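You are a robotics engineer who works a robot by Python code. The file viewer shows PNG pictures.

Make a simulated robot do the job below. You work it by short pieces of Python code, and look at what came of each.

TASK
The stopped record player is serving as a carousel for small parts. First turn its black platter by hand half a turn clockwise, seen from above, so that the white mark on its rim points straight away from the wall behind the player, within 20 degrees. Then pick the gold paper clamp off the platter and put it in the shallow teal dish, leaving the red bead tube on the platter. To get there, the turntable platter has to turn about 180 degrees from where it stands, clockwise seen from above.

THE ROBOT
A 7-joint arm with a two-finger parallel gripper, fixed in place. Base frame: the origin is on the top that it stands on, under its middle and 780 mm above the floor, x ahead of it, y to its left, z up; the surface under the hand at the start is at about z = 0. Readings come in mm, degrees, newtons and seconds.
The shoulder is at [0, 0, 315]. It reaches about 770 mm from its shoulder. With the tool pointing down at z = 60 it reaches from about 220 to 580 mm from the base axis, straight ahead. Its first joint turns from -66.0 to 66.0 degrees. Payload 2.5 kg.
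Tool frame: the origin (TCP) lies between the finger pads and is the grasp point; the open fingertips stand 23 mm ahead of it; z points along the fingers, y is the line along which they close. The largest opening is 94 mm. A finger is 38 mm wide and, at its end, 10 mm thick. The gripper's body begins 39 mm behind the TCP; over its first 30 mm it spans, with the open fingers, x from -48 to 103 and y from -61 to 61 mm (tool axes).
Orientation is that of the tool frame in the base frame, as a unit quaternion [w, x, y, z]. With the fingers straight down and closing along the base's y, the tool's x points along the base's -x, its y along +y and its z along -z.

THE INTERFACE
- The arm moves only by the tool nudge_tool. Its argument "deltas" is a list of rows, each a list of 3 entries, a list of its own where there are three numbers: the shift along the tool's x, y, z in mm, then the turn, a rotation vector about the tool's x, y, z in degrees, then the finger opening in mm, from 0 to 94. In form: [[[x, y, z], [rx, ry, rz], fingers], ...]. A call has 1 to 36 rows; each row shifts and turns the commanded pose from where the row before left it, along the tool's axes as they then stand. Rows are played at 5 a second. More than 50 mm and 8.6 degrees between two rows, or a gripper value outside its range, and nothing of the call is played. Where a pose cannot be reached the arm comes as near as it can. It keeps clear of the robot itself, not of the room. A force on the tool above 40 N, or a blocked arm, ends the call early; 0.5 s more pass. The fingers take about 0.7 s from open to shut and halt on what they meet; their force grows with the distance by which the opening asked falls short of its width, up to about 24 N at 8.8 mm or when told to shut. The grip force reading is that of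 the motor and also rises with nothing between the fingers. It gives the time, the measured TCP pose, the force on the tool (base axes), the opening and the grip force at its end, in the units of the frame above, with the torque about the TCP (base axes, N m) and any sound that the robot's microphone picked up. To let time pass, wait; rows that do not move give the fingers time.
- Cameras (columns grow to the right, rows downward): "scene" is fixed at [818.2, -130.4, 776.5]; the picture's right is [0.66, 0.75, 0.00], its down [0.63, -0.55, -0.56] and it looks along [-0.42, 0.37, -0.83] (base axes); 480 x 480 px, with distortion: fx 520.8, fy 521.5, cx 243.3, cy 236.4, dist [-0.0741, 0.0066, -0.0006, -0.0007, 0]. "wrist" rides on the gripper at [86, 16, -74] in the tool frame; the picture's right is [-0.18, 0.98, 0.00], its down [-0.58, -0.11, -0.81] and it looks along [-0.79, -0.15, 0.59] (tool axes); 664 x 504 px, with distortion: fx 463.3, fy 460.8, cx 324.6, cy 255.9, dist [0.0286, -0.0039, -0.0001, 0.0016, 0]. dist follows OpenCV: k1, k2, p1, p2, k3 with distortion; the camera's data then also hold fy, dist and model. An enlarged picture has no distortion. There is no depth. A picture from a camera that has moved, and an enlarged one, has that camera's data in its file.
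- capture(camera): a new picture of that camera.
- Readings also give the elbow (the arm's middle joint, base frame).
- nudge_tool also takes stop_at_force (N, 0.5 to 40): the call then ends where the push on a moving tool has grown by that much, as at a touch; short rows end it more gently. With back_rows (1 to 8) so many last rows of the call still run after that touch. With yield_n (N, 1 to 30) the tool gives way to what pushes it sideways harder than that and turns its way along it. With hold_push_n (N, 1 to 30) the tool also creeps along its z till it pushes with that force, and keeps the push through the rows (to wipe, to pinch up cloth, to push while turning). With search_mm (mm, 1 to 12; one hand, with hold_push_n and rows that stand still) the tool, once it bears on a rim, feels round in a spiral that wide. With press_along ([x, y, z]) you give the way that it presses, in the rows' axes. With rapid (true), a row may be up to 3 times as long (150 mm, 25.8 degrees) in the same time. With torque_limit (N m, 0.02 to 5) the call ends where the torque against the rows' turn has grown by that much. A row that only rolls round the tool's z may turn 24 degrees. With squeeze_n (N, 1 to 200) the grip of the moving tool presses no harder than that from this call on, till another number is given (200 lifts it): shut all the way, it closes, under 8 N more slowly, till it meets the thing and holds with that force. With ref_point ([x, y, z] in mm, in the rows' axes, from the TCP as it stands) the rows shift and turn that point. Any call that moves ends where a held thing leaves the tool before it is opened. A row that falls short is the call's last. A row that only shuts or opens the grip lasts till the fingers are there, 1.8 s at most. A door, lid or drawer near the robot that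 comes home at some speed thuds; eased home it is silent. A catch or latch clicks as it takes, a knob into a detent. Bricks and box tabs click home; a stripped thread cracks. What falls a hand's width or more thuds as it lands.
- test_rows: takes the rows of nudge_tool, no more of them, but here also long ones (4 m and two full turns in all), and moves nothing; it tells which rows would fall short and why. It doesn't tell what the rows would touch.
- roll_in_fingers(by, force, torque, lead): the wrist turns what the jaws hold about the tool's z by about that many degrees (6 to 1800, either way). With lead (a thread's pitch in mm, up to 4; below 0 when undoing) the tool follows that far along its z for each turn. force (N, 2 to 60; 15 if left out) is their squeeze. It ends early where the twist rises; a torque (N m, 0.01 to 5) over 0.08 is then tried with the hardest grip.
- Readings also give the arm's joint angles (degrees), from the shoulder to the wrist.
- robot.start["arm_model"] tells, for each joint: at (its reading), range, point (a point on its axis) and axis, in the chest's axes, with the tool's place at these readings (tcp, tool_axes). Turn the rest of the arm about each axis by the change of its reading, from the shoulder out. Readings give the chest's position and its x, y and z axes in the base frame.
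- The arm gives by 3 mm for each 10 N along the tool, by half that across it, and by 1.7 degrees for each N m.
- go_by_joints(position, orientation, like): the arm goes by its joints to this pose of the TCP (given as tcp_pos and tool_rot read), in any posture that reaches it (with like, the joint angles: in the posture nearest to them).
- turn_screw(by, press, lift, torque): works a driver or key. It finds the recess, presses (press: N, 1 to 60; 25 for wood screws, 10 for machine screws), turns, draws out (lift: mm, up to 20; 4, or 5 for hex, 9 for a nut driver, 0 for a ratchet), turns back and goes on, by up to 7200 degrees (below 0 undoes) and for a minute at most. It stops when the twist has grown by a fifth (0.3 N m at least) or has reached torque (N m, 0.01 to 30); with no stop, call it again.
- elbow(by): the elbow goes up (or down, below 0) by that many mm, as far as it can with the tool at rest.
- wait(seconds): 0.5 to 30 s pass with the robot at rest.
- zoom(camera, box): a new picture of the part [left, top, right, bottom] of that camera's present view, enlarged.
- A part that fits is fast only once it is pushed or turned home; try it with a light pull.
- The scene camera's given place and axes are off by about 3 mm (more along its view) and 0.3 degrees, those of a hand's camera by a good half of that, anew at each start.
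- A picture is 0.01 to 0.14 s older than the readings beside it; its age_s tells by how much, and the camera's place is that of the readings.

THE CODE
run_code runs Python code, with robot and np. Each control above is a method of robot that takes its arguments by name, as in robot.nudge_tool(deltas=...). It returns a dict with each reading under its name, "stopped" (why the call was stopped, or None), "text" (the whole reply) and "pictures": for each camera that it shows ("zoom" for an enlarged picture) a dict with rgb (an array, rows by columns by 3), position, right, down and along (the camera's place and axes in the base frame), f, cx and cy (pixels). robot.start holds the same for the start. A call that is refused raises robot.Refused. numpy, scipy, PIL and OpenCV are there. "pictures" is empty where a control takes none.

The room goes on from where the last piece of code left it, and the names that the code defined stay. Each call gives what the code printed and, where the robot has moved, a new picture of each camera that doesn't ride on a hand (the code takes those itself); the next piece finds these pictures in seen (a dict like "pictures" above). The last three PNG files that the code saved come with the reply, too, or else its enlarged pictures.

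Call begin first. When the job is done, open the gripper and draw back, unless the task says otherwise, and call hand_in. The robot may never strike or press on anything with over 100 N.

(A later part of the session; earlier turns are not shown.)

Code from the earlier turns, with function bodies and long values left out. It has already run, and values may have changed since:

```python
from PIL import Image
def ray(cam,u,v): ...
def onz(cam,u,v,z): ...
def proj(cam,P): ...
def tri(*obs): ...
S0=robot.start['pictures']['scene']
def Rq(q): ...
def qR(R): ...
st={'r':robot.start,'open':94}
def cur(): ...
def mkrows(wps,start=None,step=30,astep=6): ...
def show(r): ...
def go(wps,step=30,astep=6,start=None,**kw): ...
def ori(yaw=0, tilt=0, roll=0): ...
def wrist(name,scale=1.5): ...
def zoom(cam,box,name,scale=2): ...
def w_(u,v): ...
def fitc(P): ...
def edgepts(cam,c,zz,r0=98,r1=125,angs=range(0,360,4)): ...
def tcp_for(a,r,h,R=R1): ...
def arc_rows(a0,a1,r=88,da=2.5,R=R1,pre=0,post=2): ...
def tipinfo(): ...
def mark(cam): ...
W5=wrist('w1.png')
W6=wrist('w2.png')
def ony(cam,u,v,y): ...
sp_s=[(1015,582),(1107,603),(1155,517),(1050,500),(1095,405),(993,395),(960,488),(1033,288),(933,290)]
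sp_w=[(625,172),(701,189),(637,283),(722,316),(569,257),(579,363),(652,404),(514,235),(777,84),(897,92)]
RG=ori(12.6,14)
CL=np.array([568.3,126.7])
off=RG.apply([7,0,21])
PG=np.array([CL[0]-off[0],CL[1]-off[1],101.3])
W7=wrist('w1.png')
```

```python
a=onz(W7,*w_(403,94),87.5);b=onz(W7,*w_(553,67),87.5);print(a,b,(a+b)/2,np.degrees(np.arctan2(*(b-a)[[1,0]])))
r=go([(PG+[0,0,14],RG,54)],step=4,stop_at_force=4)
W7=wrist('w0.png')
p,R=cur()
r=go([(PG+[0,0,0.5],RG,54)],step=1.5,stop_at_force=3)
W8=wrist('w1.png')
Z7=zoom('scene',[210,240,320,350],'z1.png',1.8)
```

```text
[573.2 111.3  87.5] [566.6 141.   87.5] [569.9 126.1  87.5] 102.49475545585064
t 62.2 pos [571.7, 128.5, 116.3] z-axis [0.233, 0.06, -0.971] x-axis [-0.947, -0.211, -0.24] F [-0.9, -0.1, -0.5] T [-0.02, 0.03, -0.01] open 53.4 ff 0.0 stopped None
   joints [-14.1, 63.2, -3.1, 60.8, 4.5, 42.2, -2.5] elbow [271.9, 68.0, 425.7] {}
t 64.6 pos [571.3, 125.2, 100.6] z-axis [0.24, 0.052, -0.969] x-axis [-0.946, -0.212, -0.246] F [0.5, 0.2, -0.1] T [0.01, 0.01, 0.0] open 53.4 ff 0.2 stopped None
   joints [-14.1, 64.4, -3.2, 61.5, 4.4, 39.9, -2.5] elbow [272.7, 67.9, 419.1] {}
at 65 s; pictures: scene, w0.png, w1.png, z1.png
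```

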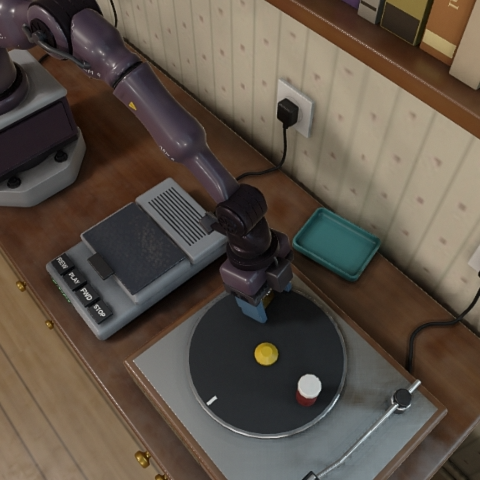

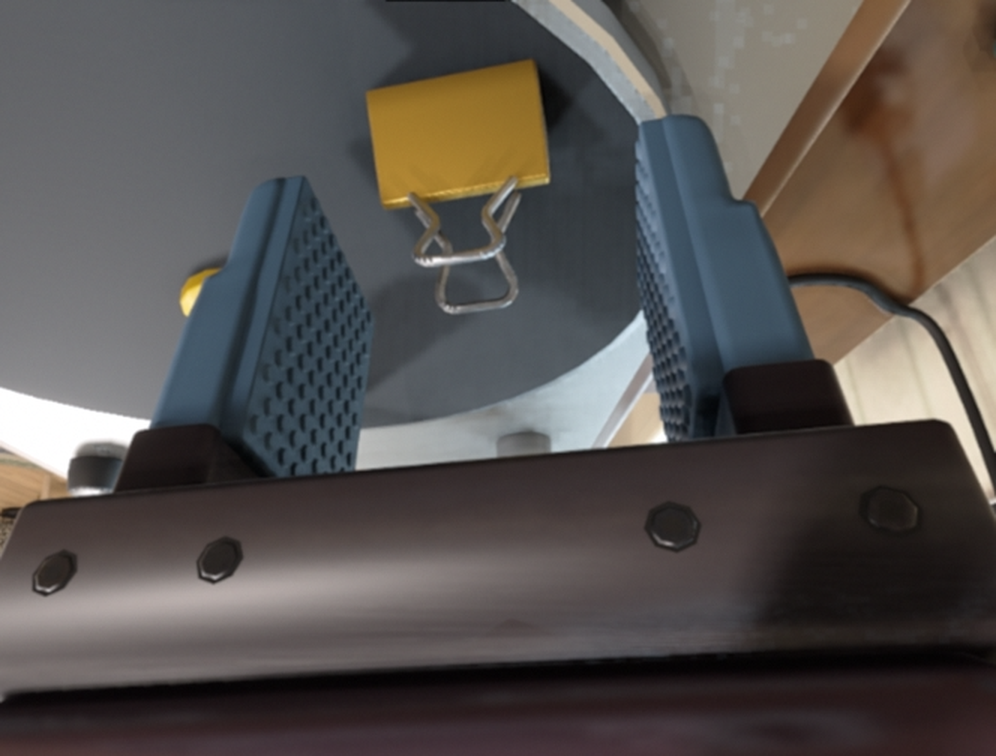

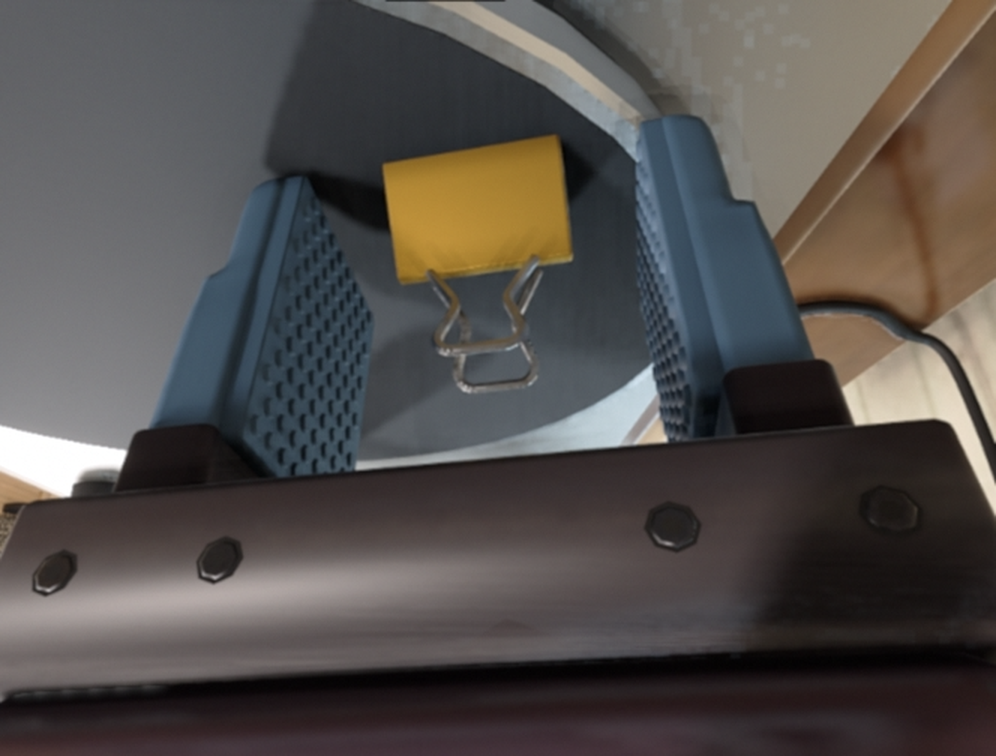

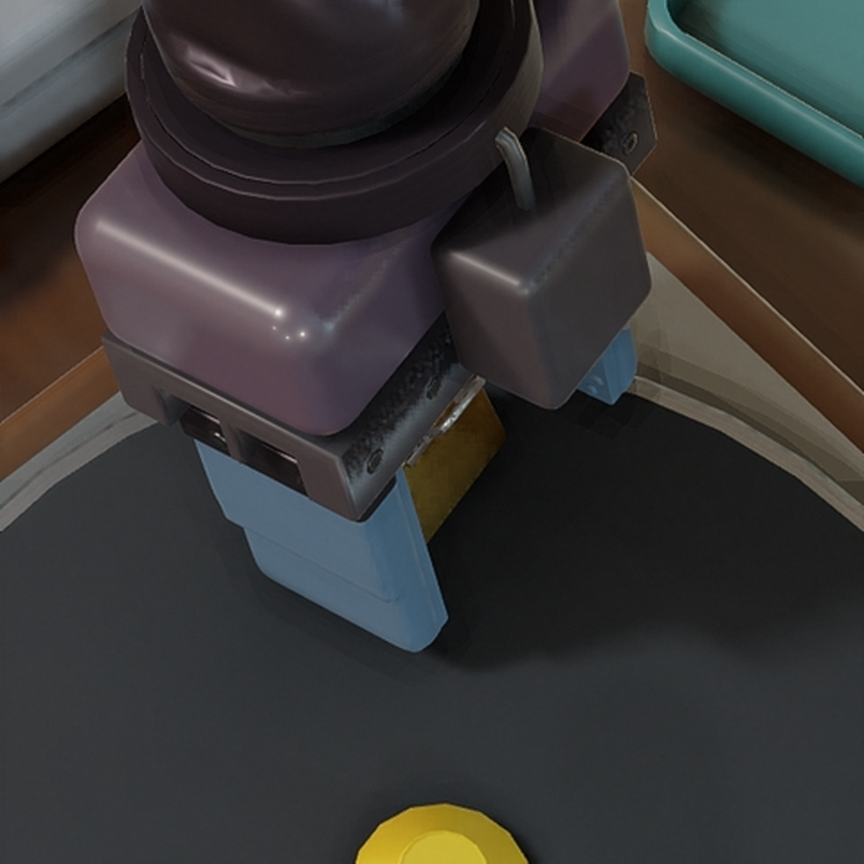

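```python
r=robot.nudge_tool(deltas=[[[0,0,0],[0,0,0],44],[[0,0,0],[0,0,0],36]]);st['r']=r;show(r)
r=robot.nudge_tool(deltas=[[[0,0,0],[0,0,0],0]]*3,squeeze_n=12);st['r']=r;show(r)
pG,RGm=cur()
W8=wrist('w0.png')
r=go([(pG+[0,0,8],RGm,0),(pG+[0,0,28],RGm,0)],step=4)
W9=wrist('w1.png')
Z7=zoom('scene',[170,220,370,420],'z1.png',1.8);print(mark(Z7))
```

```text
t 65.6 pos [571.2, 125.2, 100.5] z-axis [0.24, 0.051, -0.969] x-axis [-0.949, -0.2, -0.245] F [0.2, -0.2, 0.6] T [-0.03, 0.02, 0.0] open 35.7 ff 0.0 stopped None
   joints [-14.2, 64.4, -3.4, 61.5, 4.5, 39.9, -2.0] elbow [273.4, 69.6, 421.1] {}
t 66.8 pos [571.2, 125.2, 100.4] z-axis [0.24, 0.053, -0.969] x-axis [-0.949, -0.2, -0.246] F [0.6, 0.2, 0.3] T [0.02, -0.01, -0.04] open 29.8 ff 10.9 stopped None
   joints [-14.2, 64.5, -3.4, 61.5, 4.5, 39.9, -2.0] elbow [273.4, 69.6, 421.1] {}
t 68.7 pos [569.6, 126.0, 128.7] z-axis [0.24, 0.053, -0.969] x-axis [-0.948, -0.202, -0.246] F [0.2, 0.3, -0.5] T [0.0, 0.03, 0.01] open 29.8 ff 11.0 stopped None
   joints [-14.3, 61.4, -3.5, 61.7, 4.3, 42.8, -1.8] elbow [268.3, 67.2, 437.1] {}
([269.0, 269.5, 270.0, 270.5, 271.0], 212.26171875)
at 69 s; pictures: scene, w0.png, w1.png, z1.png
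```

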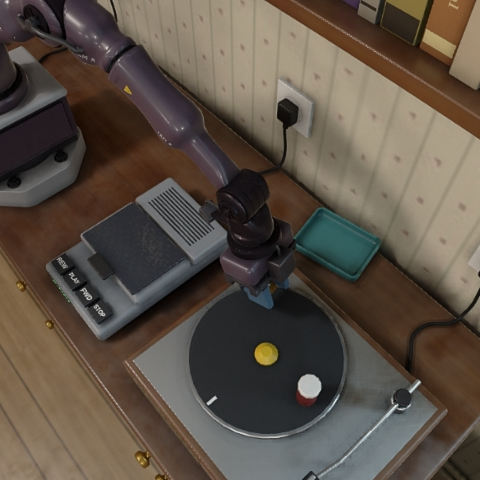

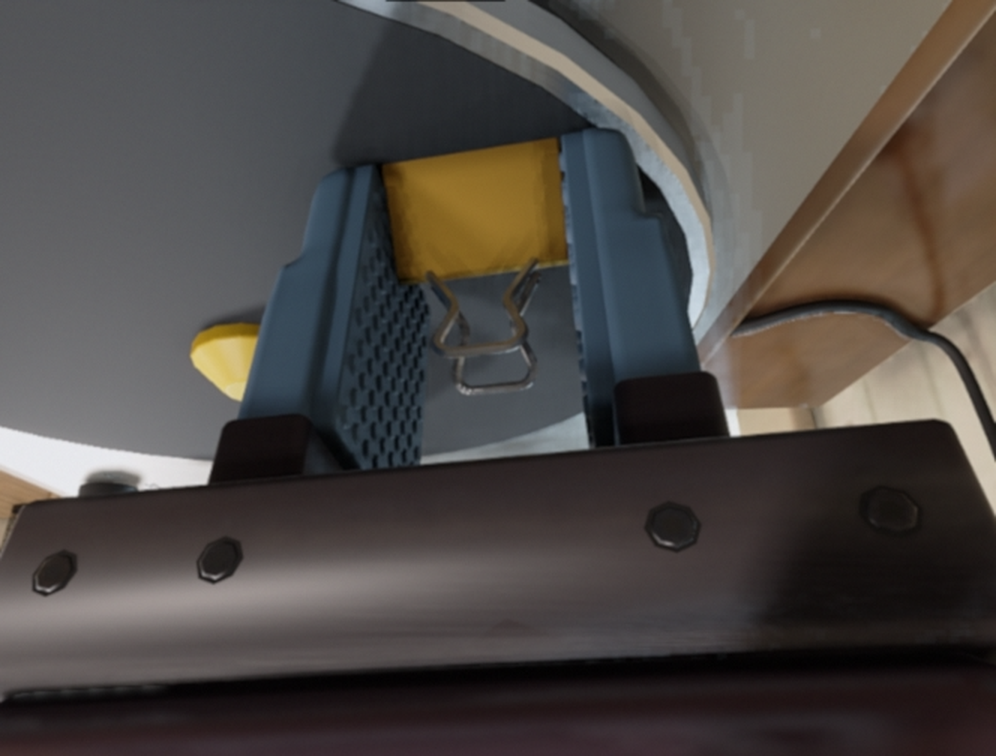

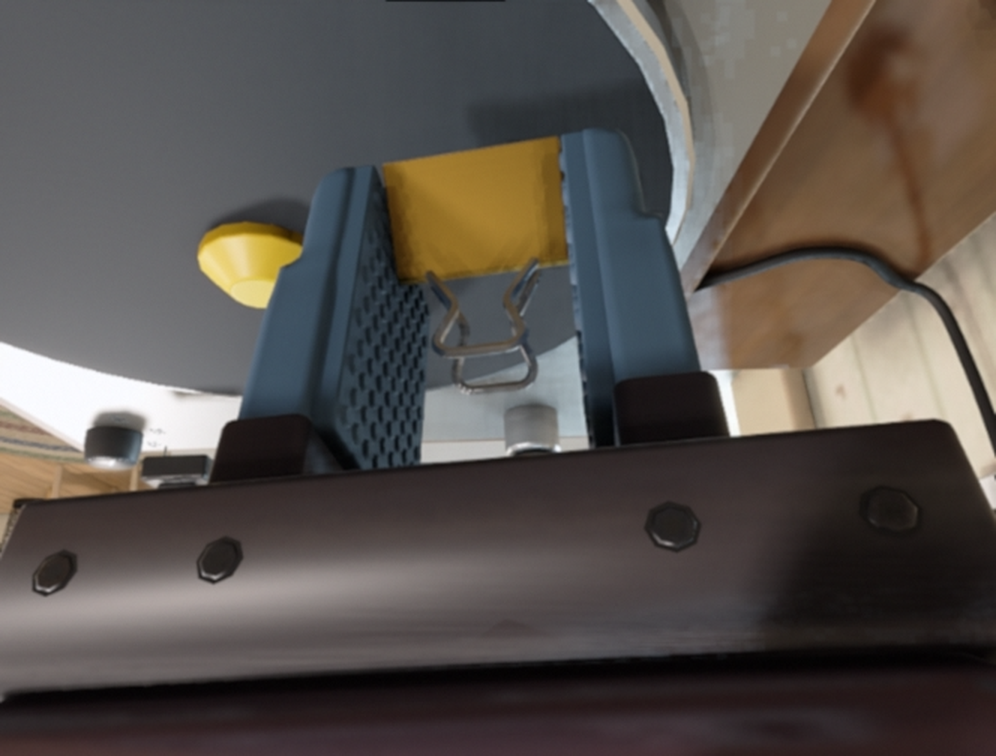

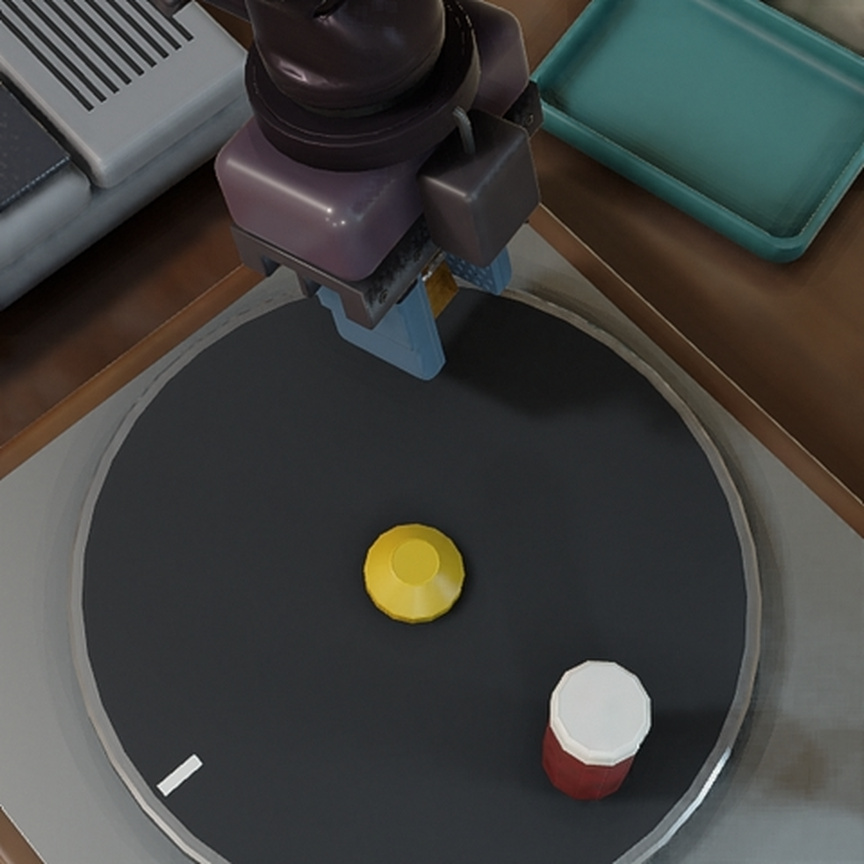

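```python
RD=ori(20,15.5)
PD=np.array([538,317.5,33.])
wps=[([548,230,128],ori(17,15),0),([538,312,120],RD,0),(PD+[0,0,40],RD,0),(PD+[0,0,-5],RD,0)]
print(robot.test_rows(deltas=mkrows(wps,step=100))['text'])
r=go(wps[:2],step=10)
W9=wrist('w0.png')
r=go(wps[2:3],step=6,stop_at_force=5)
W10=wrist('w1.png')
Z7=zoom('scene',[250,150,400,300],'z1.png',1.8)
```

```text
every row is in reach
t 73.0 pos [538.6, 312.4, 118.4] z-axis [0.256, 0.085, -0.963] x-axis [-0.904, -0.33, -0.27] F [0.2, -0.3, -0.2] T [0.0, -0.03, 0.02] open 29.8 ff 12.2 stopped None
   joints [-32.7, 71.4, -4.8, 43.5, 1.4, 50.0, 11.0] elbow [249.1, 157.3, 385.1] {}
t 75.2 pos [537.4, 319.2, 73.5] z-axis [0.247, 0.095, -0.964] x-axis [-0.904, -0.337, -0.264] F [0.2, 0.1, 0.1] T [0.05, -0.02, 0.01] open 29.8 ff 11.4 stopped None
   joints [-32.8, 78.6, -4.3, 37.9, 1.5, 48.5, 11.1] elbow [253.0, 160.0, 347.8] {}
at 75 s; pictures: scene, w0.png, w1.png, z1.png
```

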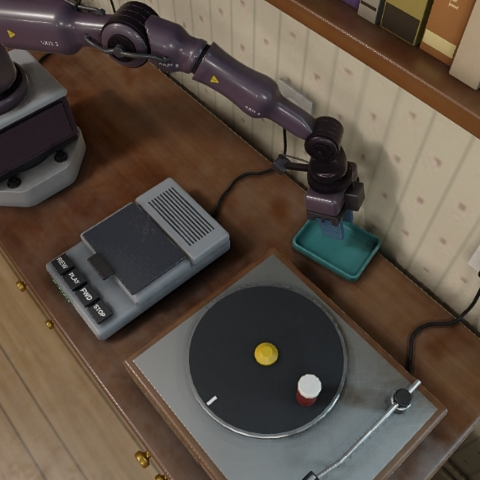

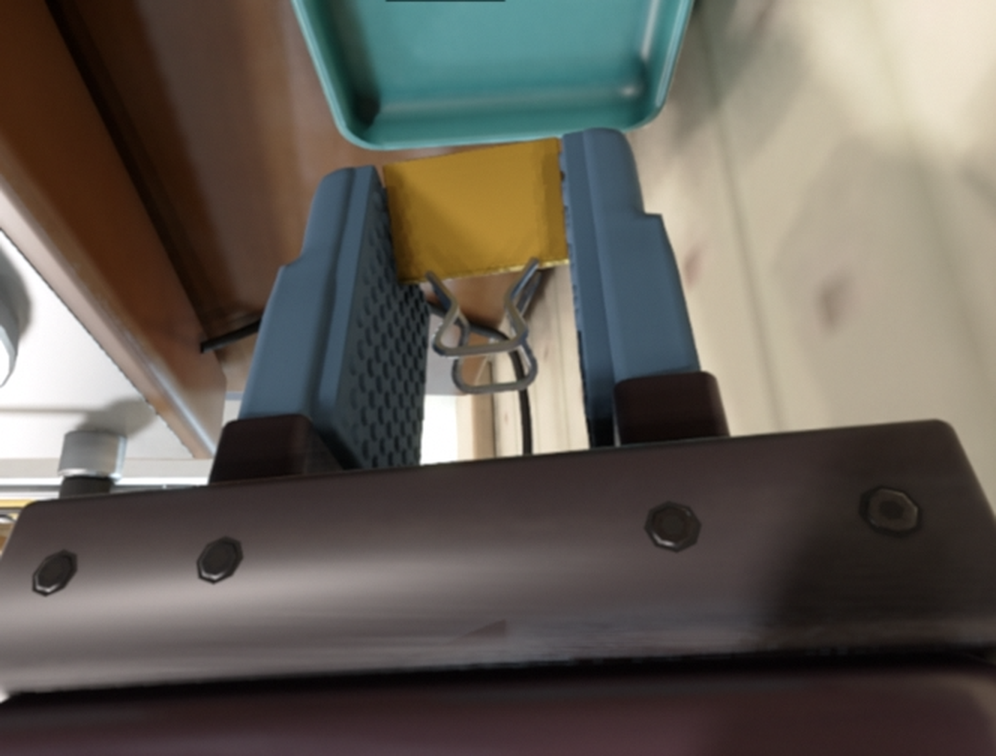

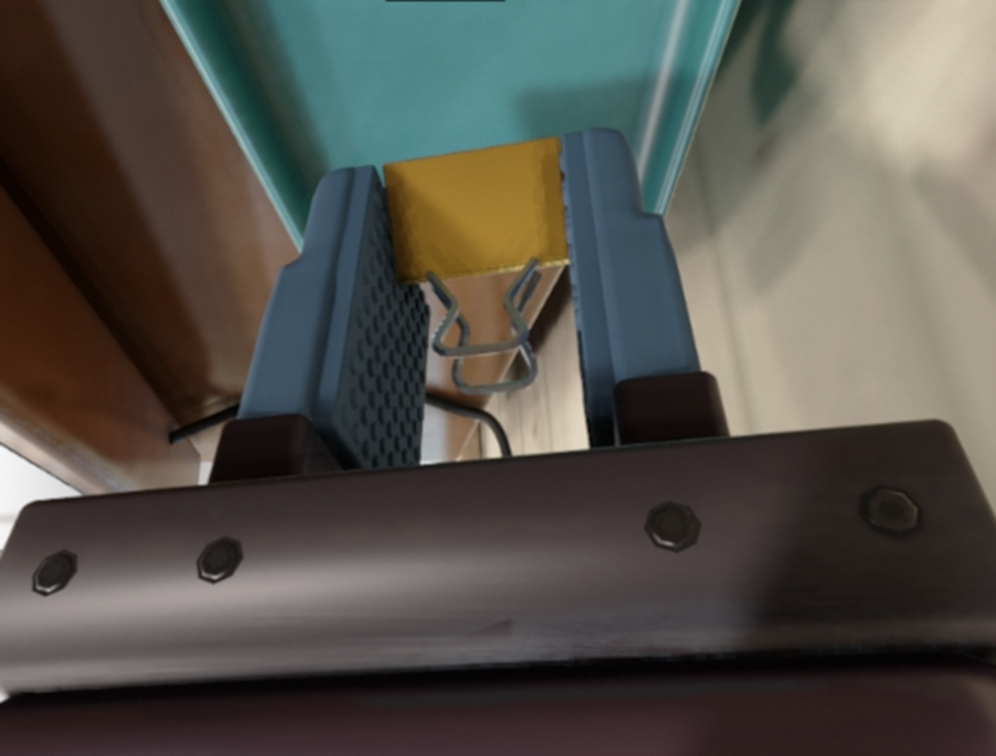

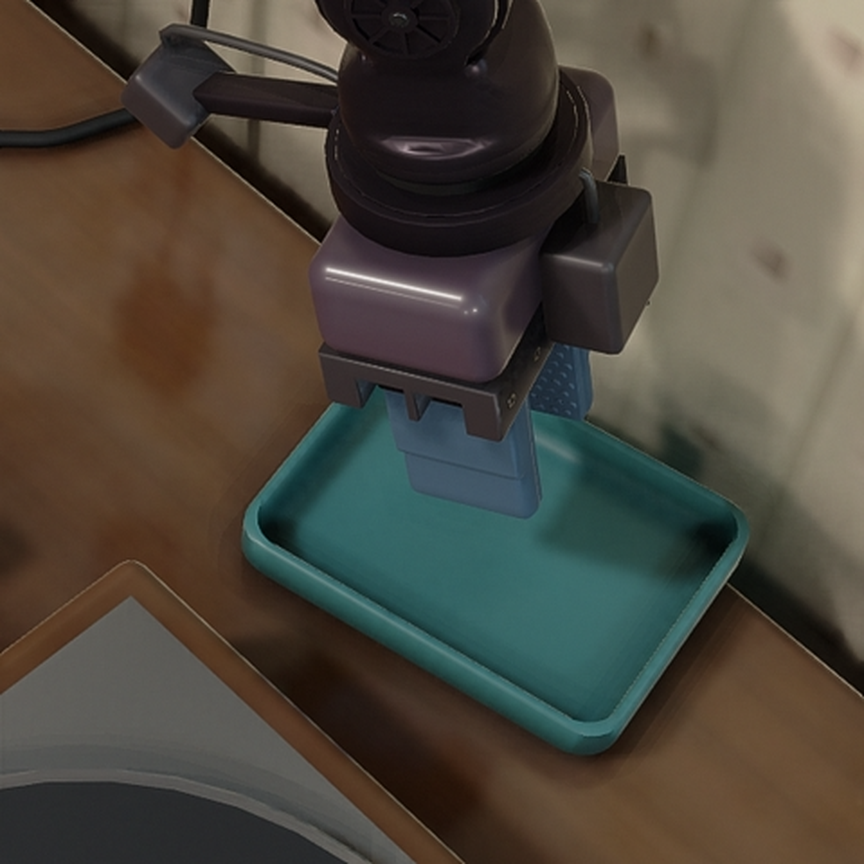

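```python
p,R=cur()
print('rim',[onz(W10,*w_(u,v),15) for u,v in [(163,0),(300,245),(738,0),(665,212)]])
def dz(d,n,o,R=RD): return [[[float(x) for x in R.inv().apply([0,0,d/n])],[0,0,0],o]]*n
r=robot.nudge_tool(deltas=dz(-32,8,0),stop_at_force=4);st['r']=r;show(r)
if not r['stopped']:
    r=robot.nudge_tool(deltas=dz(-14,18,0),stop_at_force=2);st['r']=r;show(r)
r=robot.wait(seconds=0.5);st['r']=r;show(r)
W10=wrist('w1.png')
Z7=zoom('scene',[270,175,390,295],'z1.png',1.8)
```

```text
rim [array([529. , 263.4,  15. ]), array([602.7, 280.7,  15. ]), array([515.4, 361.8,  15. ]), array([577.3, 375.5,  15. ])]
t 77.2 pos [537.3, 318.7, 40.6] z-axis [0.247, 0.095, -0.964] x-axis [-0.904, -0.337, -0.264] F [-0.4, -0.5, 0.5] T [0.01, -0.02, 0.03] open 29.8 ff 11.3 stopped None
   joints [-32.8, 83.5, -4.3, 34.3, 1.5, 47.1, 11.5] elbow [253.8, 160.3, 321.1] {}
t 80.6 pos [536.9, 317.5, 32.0] z-axis [0.247, 0.095, -0.964] x-axis [-0.904, -0.337, -0.264] F [0.1, 0.0, 0.5] T [-0.04, 0.04, 0.02] open 29.8 ff 11.2 stopped stopped in row 15: the force on the tool changed by as much as was asked; the commanded pose now lies on the row's line, as far along as the tool got
   joints [-32.6, 85.3, -4.2, 32.3, 1.5, 47.4, 11.4] elbow [253.4, 160.1, 313.6] {}
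t 81.1 pos [536.9, 317.5, 32.0] z-axis [0.247, 0.095, -0.964] x-axis [-0.904, -0.337, -0.264] F [0.5, 0.1, -0.3] T [-0.01, -0.01, 0.04] open 29.8 ff 11.0 stopped None
   joints [-32.6, 85.3, -4.2, 32.3, 1.5, 47.4, 11.4] elbow [253.4, 160.1, 313.6] {}
at 81 s; pictures: scene, w1.png, z1.png
```

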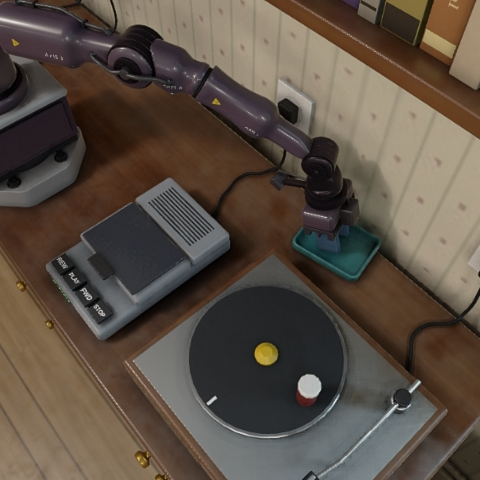

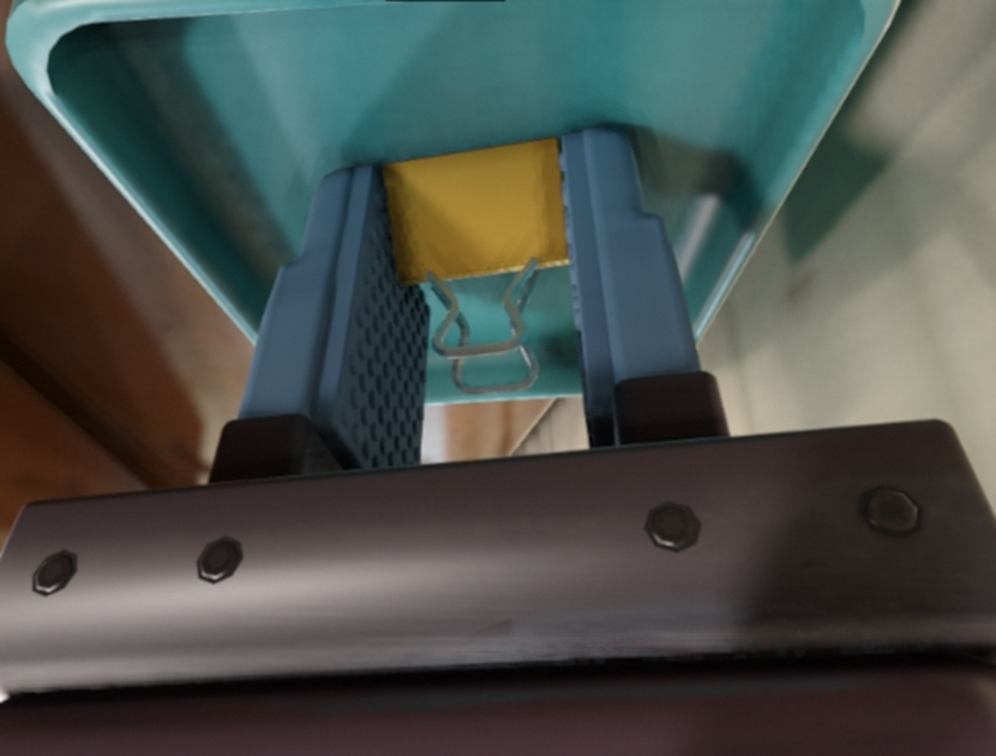

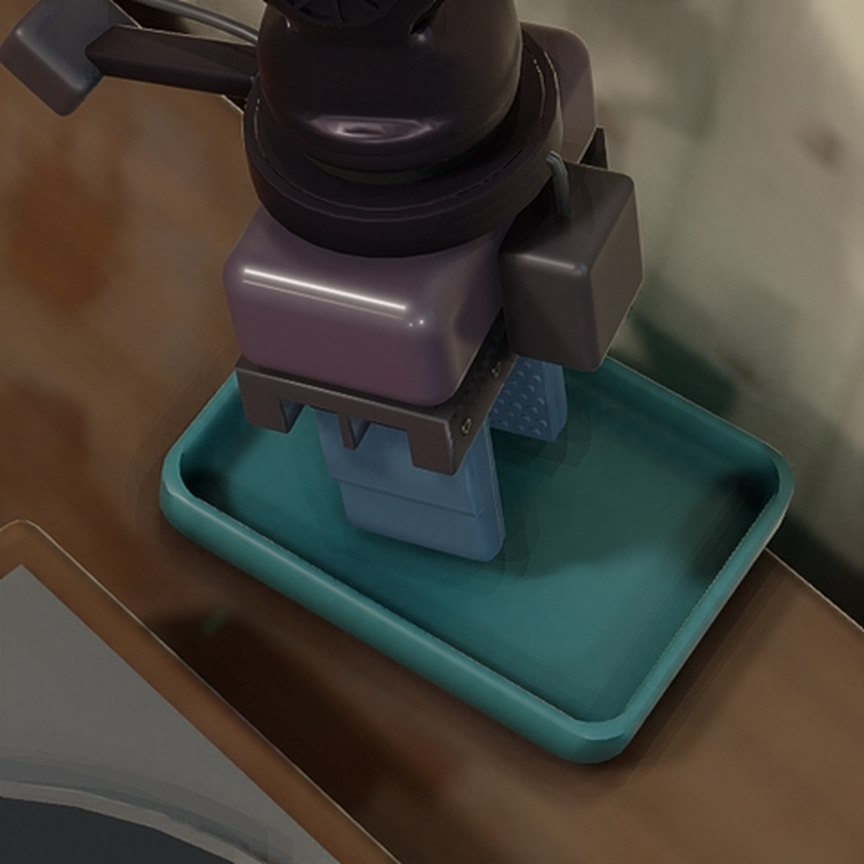

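```python
r=robot.nudge_tool(deltas=[[[0,0,0],[0,0,0],36],[[0,0,0],[0,0,0],42],[[0,0,0],[0,0,0],42]]);st['r']=r;show(r)
r=robot.nudge_tool(deltas=dz(12,4,42)+dz(48,6,42));st['r']=r;show(r)
W11=wrist('w1.png')
```

```text
t 82.1 pos [536.9, 317.5, 32.0] z-axis [0.247, 0.095, -0.964] x-axis [-0.904, -0.337, -0.264] F [0.0, 0.0, 0.2] T [0.02, -0.03, -0.02] open 41.8 ff 0.1 stopped None
   joints [-32.6, 85.3, -4.2, 32.3, 1.5, 47.4, 11.4] elbow [253.4, 160.1, 313.6] {}
t 84.5 pos [535.0, 317.7, 93.5] z-axis [0.247, 0.095, -0.964] x-axis [-0.904, -0.337, -0.264] F [0.6, -0.4, 0.4] T [-0.02, 0.01, 0.01] open 41.8 ff 0.1 stopped None
   joints [-32.8, 75.0, -4.1, 41.4, 1.3, 48.7, 11.0] elbow [249.8, 159.4, 365.0] {}
at 85 s; pictures: scene, w1.png
```

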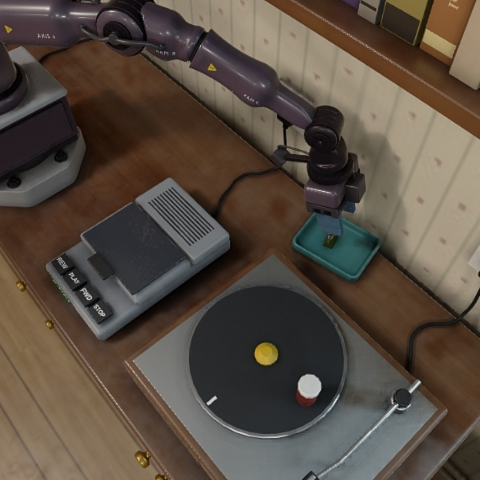

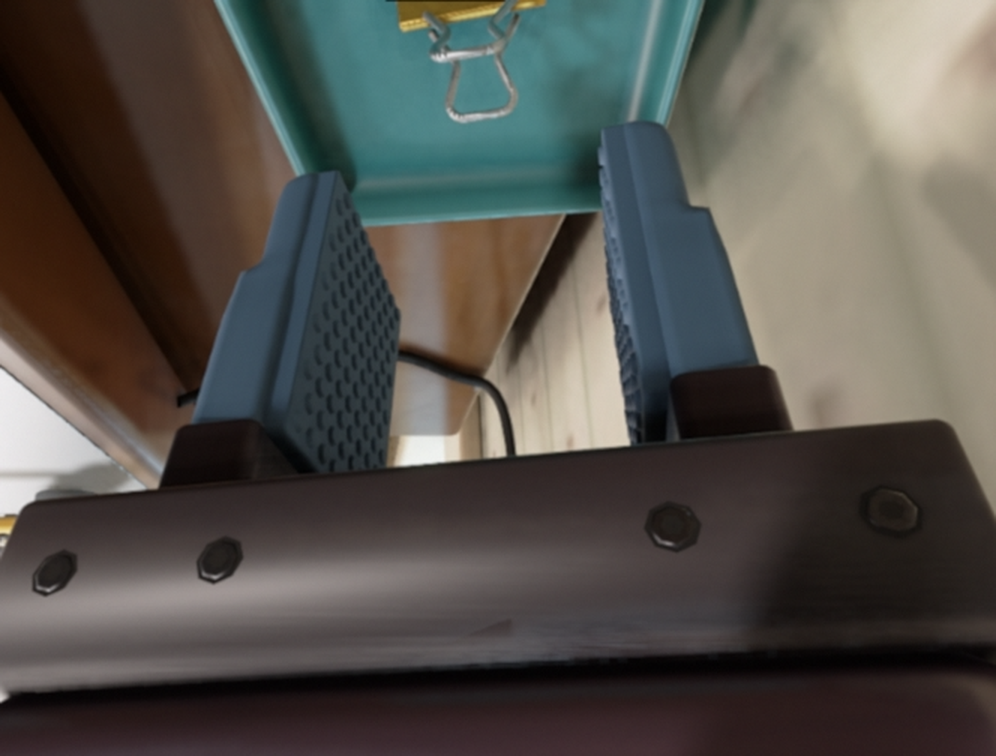

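```python
r=go([([530,300,130],RD,42),([490,190,165],ori(15,8),42),([380,90,240],ori(10,0),94)],step=15)
r=robot.wait(seconds=2);st['r']=r;show(r)
Zf=zoom('scene',[160,190,400,450],'z1.png',2);print(mark(Zf))
Zg=zoom('scene',[280,190,390,300],'z2.png',1.5)
Sf=robot.capture(camera='scene')['pictures']['scene']
Image.fromarray(np.hstack([S0['rgb'],Sf['rgb']])).resize((1440,720),Image.LANCZOS).save('cmp.png')
```

```text
t 89.7 pos [382.0, 89.1, 237.1] z-axis [0.004, 0.0, -1.0] x-axis [-0.985, -0.173, -0.004] F [0.4, 0.3, 0.0] T [-0.01, -0.02, -0.01] open 94.0 ff 0.1 stopped None
   joints [-17.8, 23.4, -5.5, 106.7, 2.8, 49.8, 1.0] elbow [138.5, 38.3, 582.2] {}
t 91.7 pos [382.2, 89.3, 237.0] z-axis [0.004, 0.0, -1.0] x-axis [-0.985, -0.173, -0.004] F [0.2, 0.1, 0.2] T [-0.01, -0.03, 0.0] open 94.0 ff 0.1 stopped None
   joints [-17.8, 23.4, -5.5, 106.6, 2.8, 49.8, 1.0] elbow [138.0, 44.3, 578.9] {}
([269.0, 269.5, 270.0, 270.5, 271.0], 210.984375)
at 92 s; pictures: scene, z1.png, z2.png, cmp.png
```

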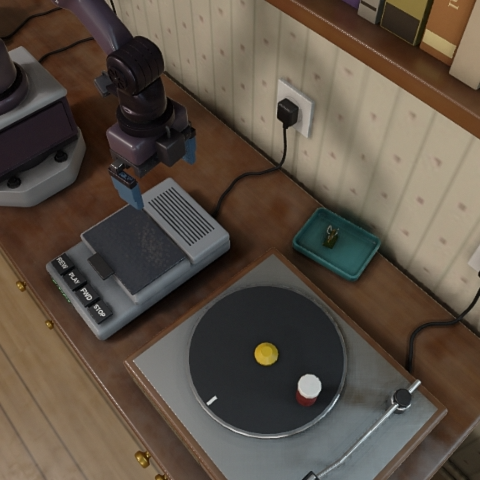

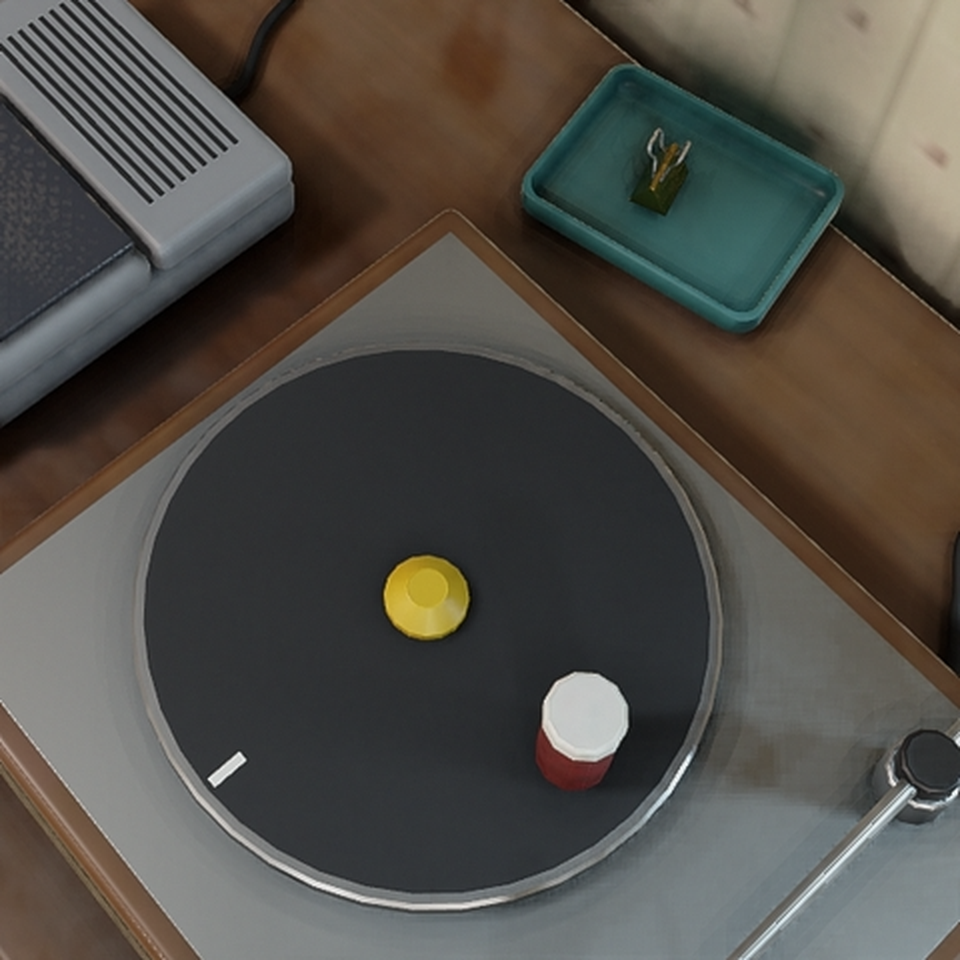

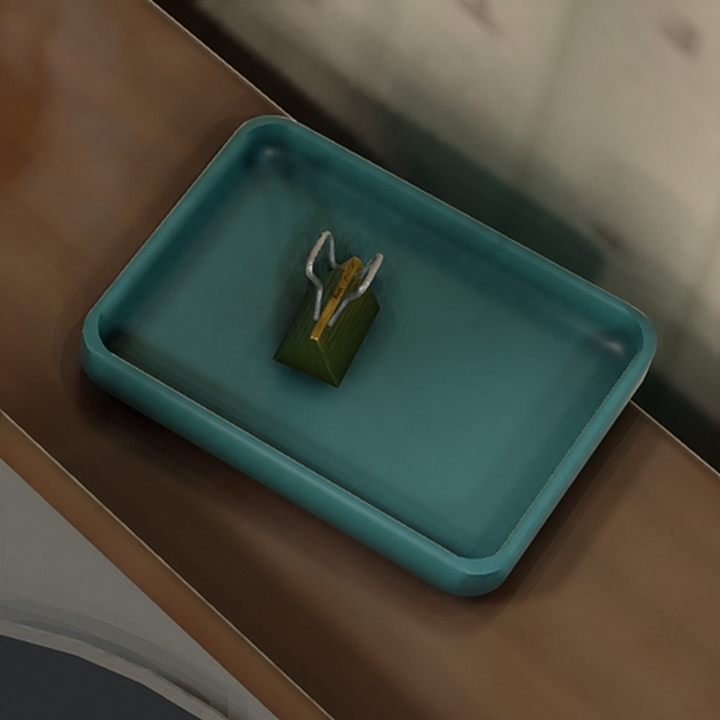

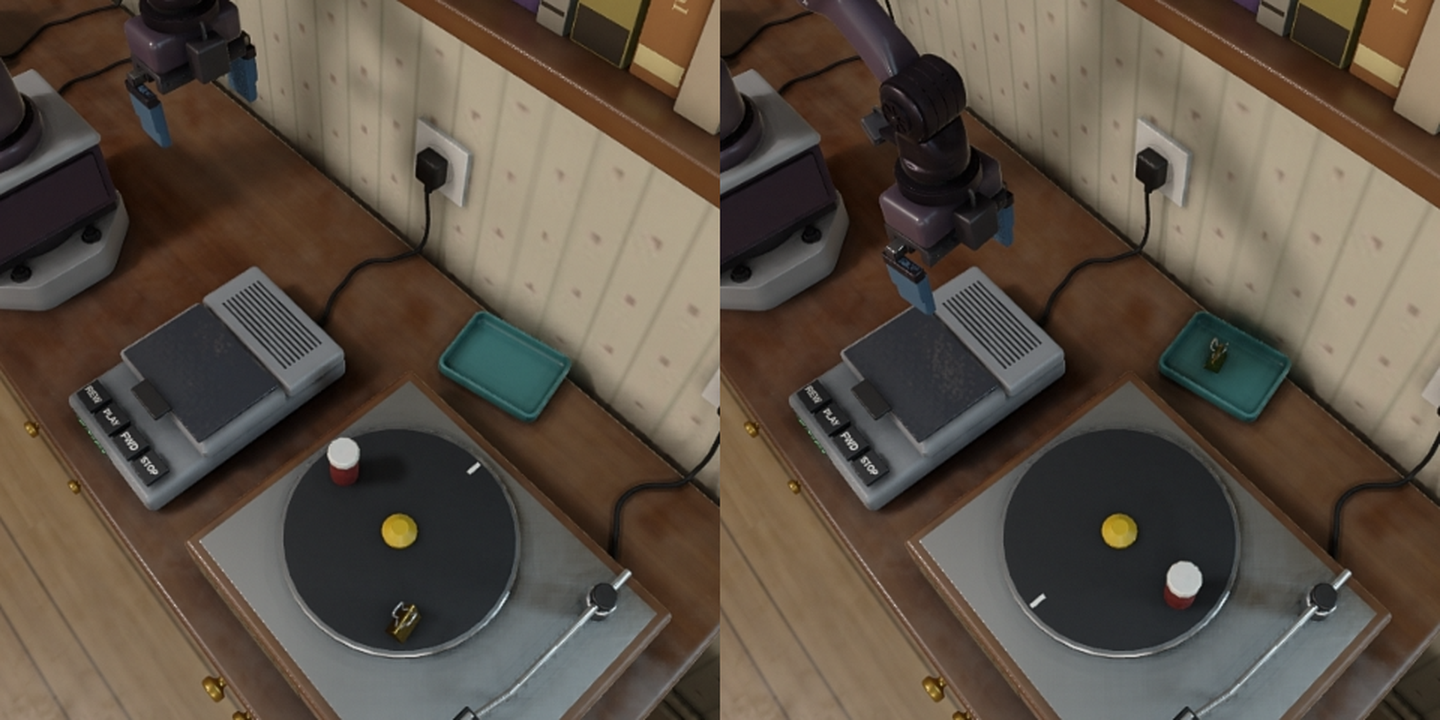

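Request:
hand_in()

```text
Handed in.
```

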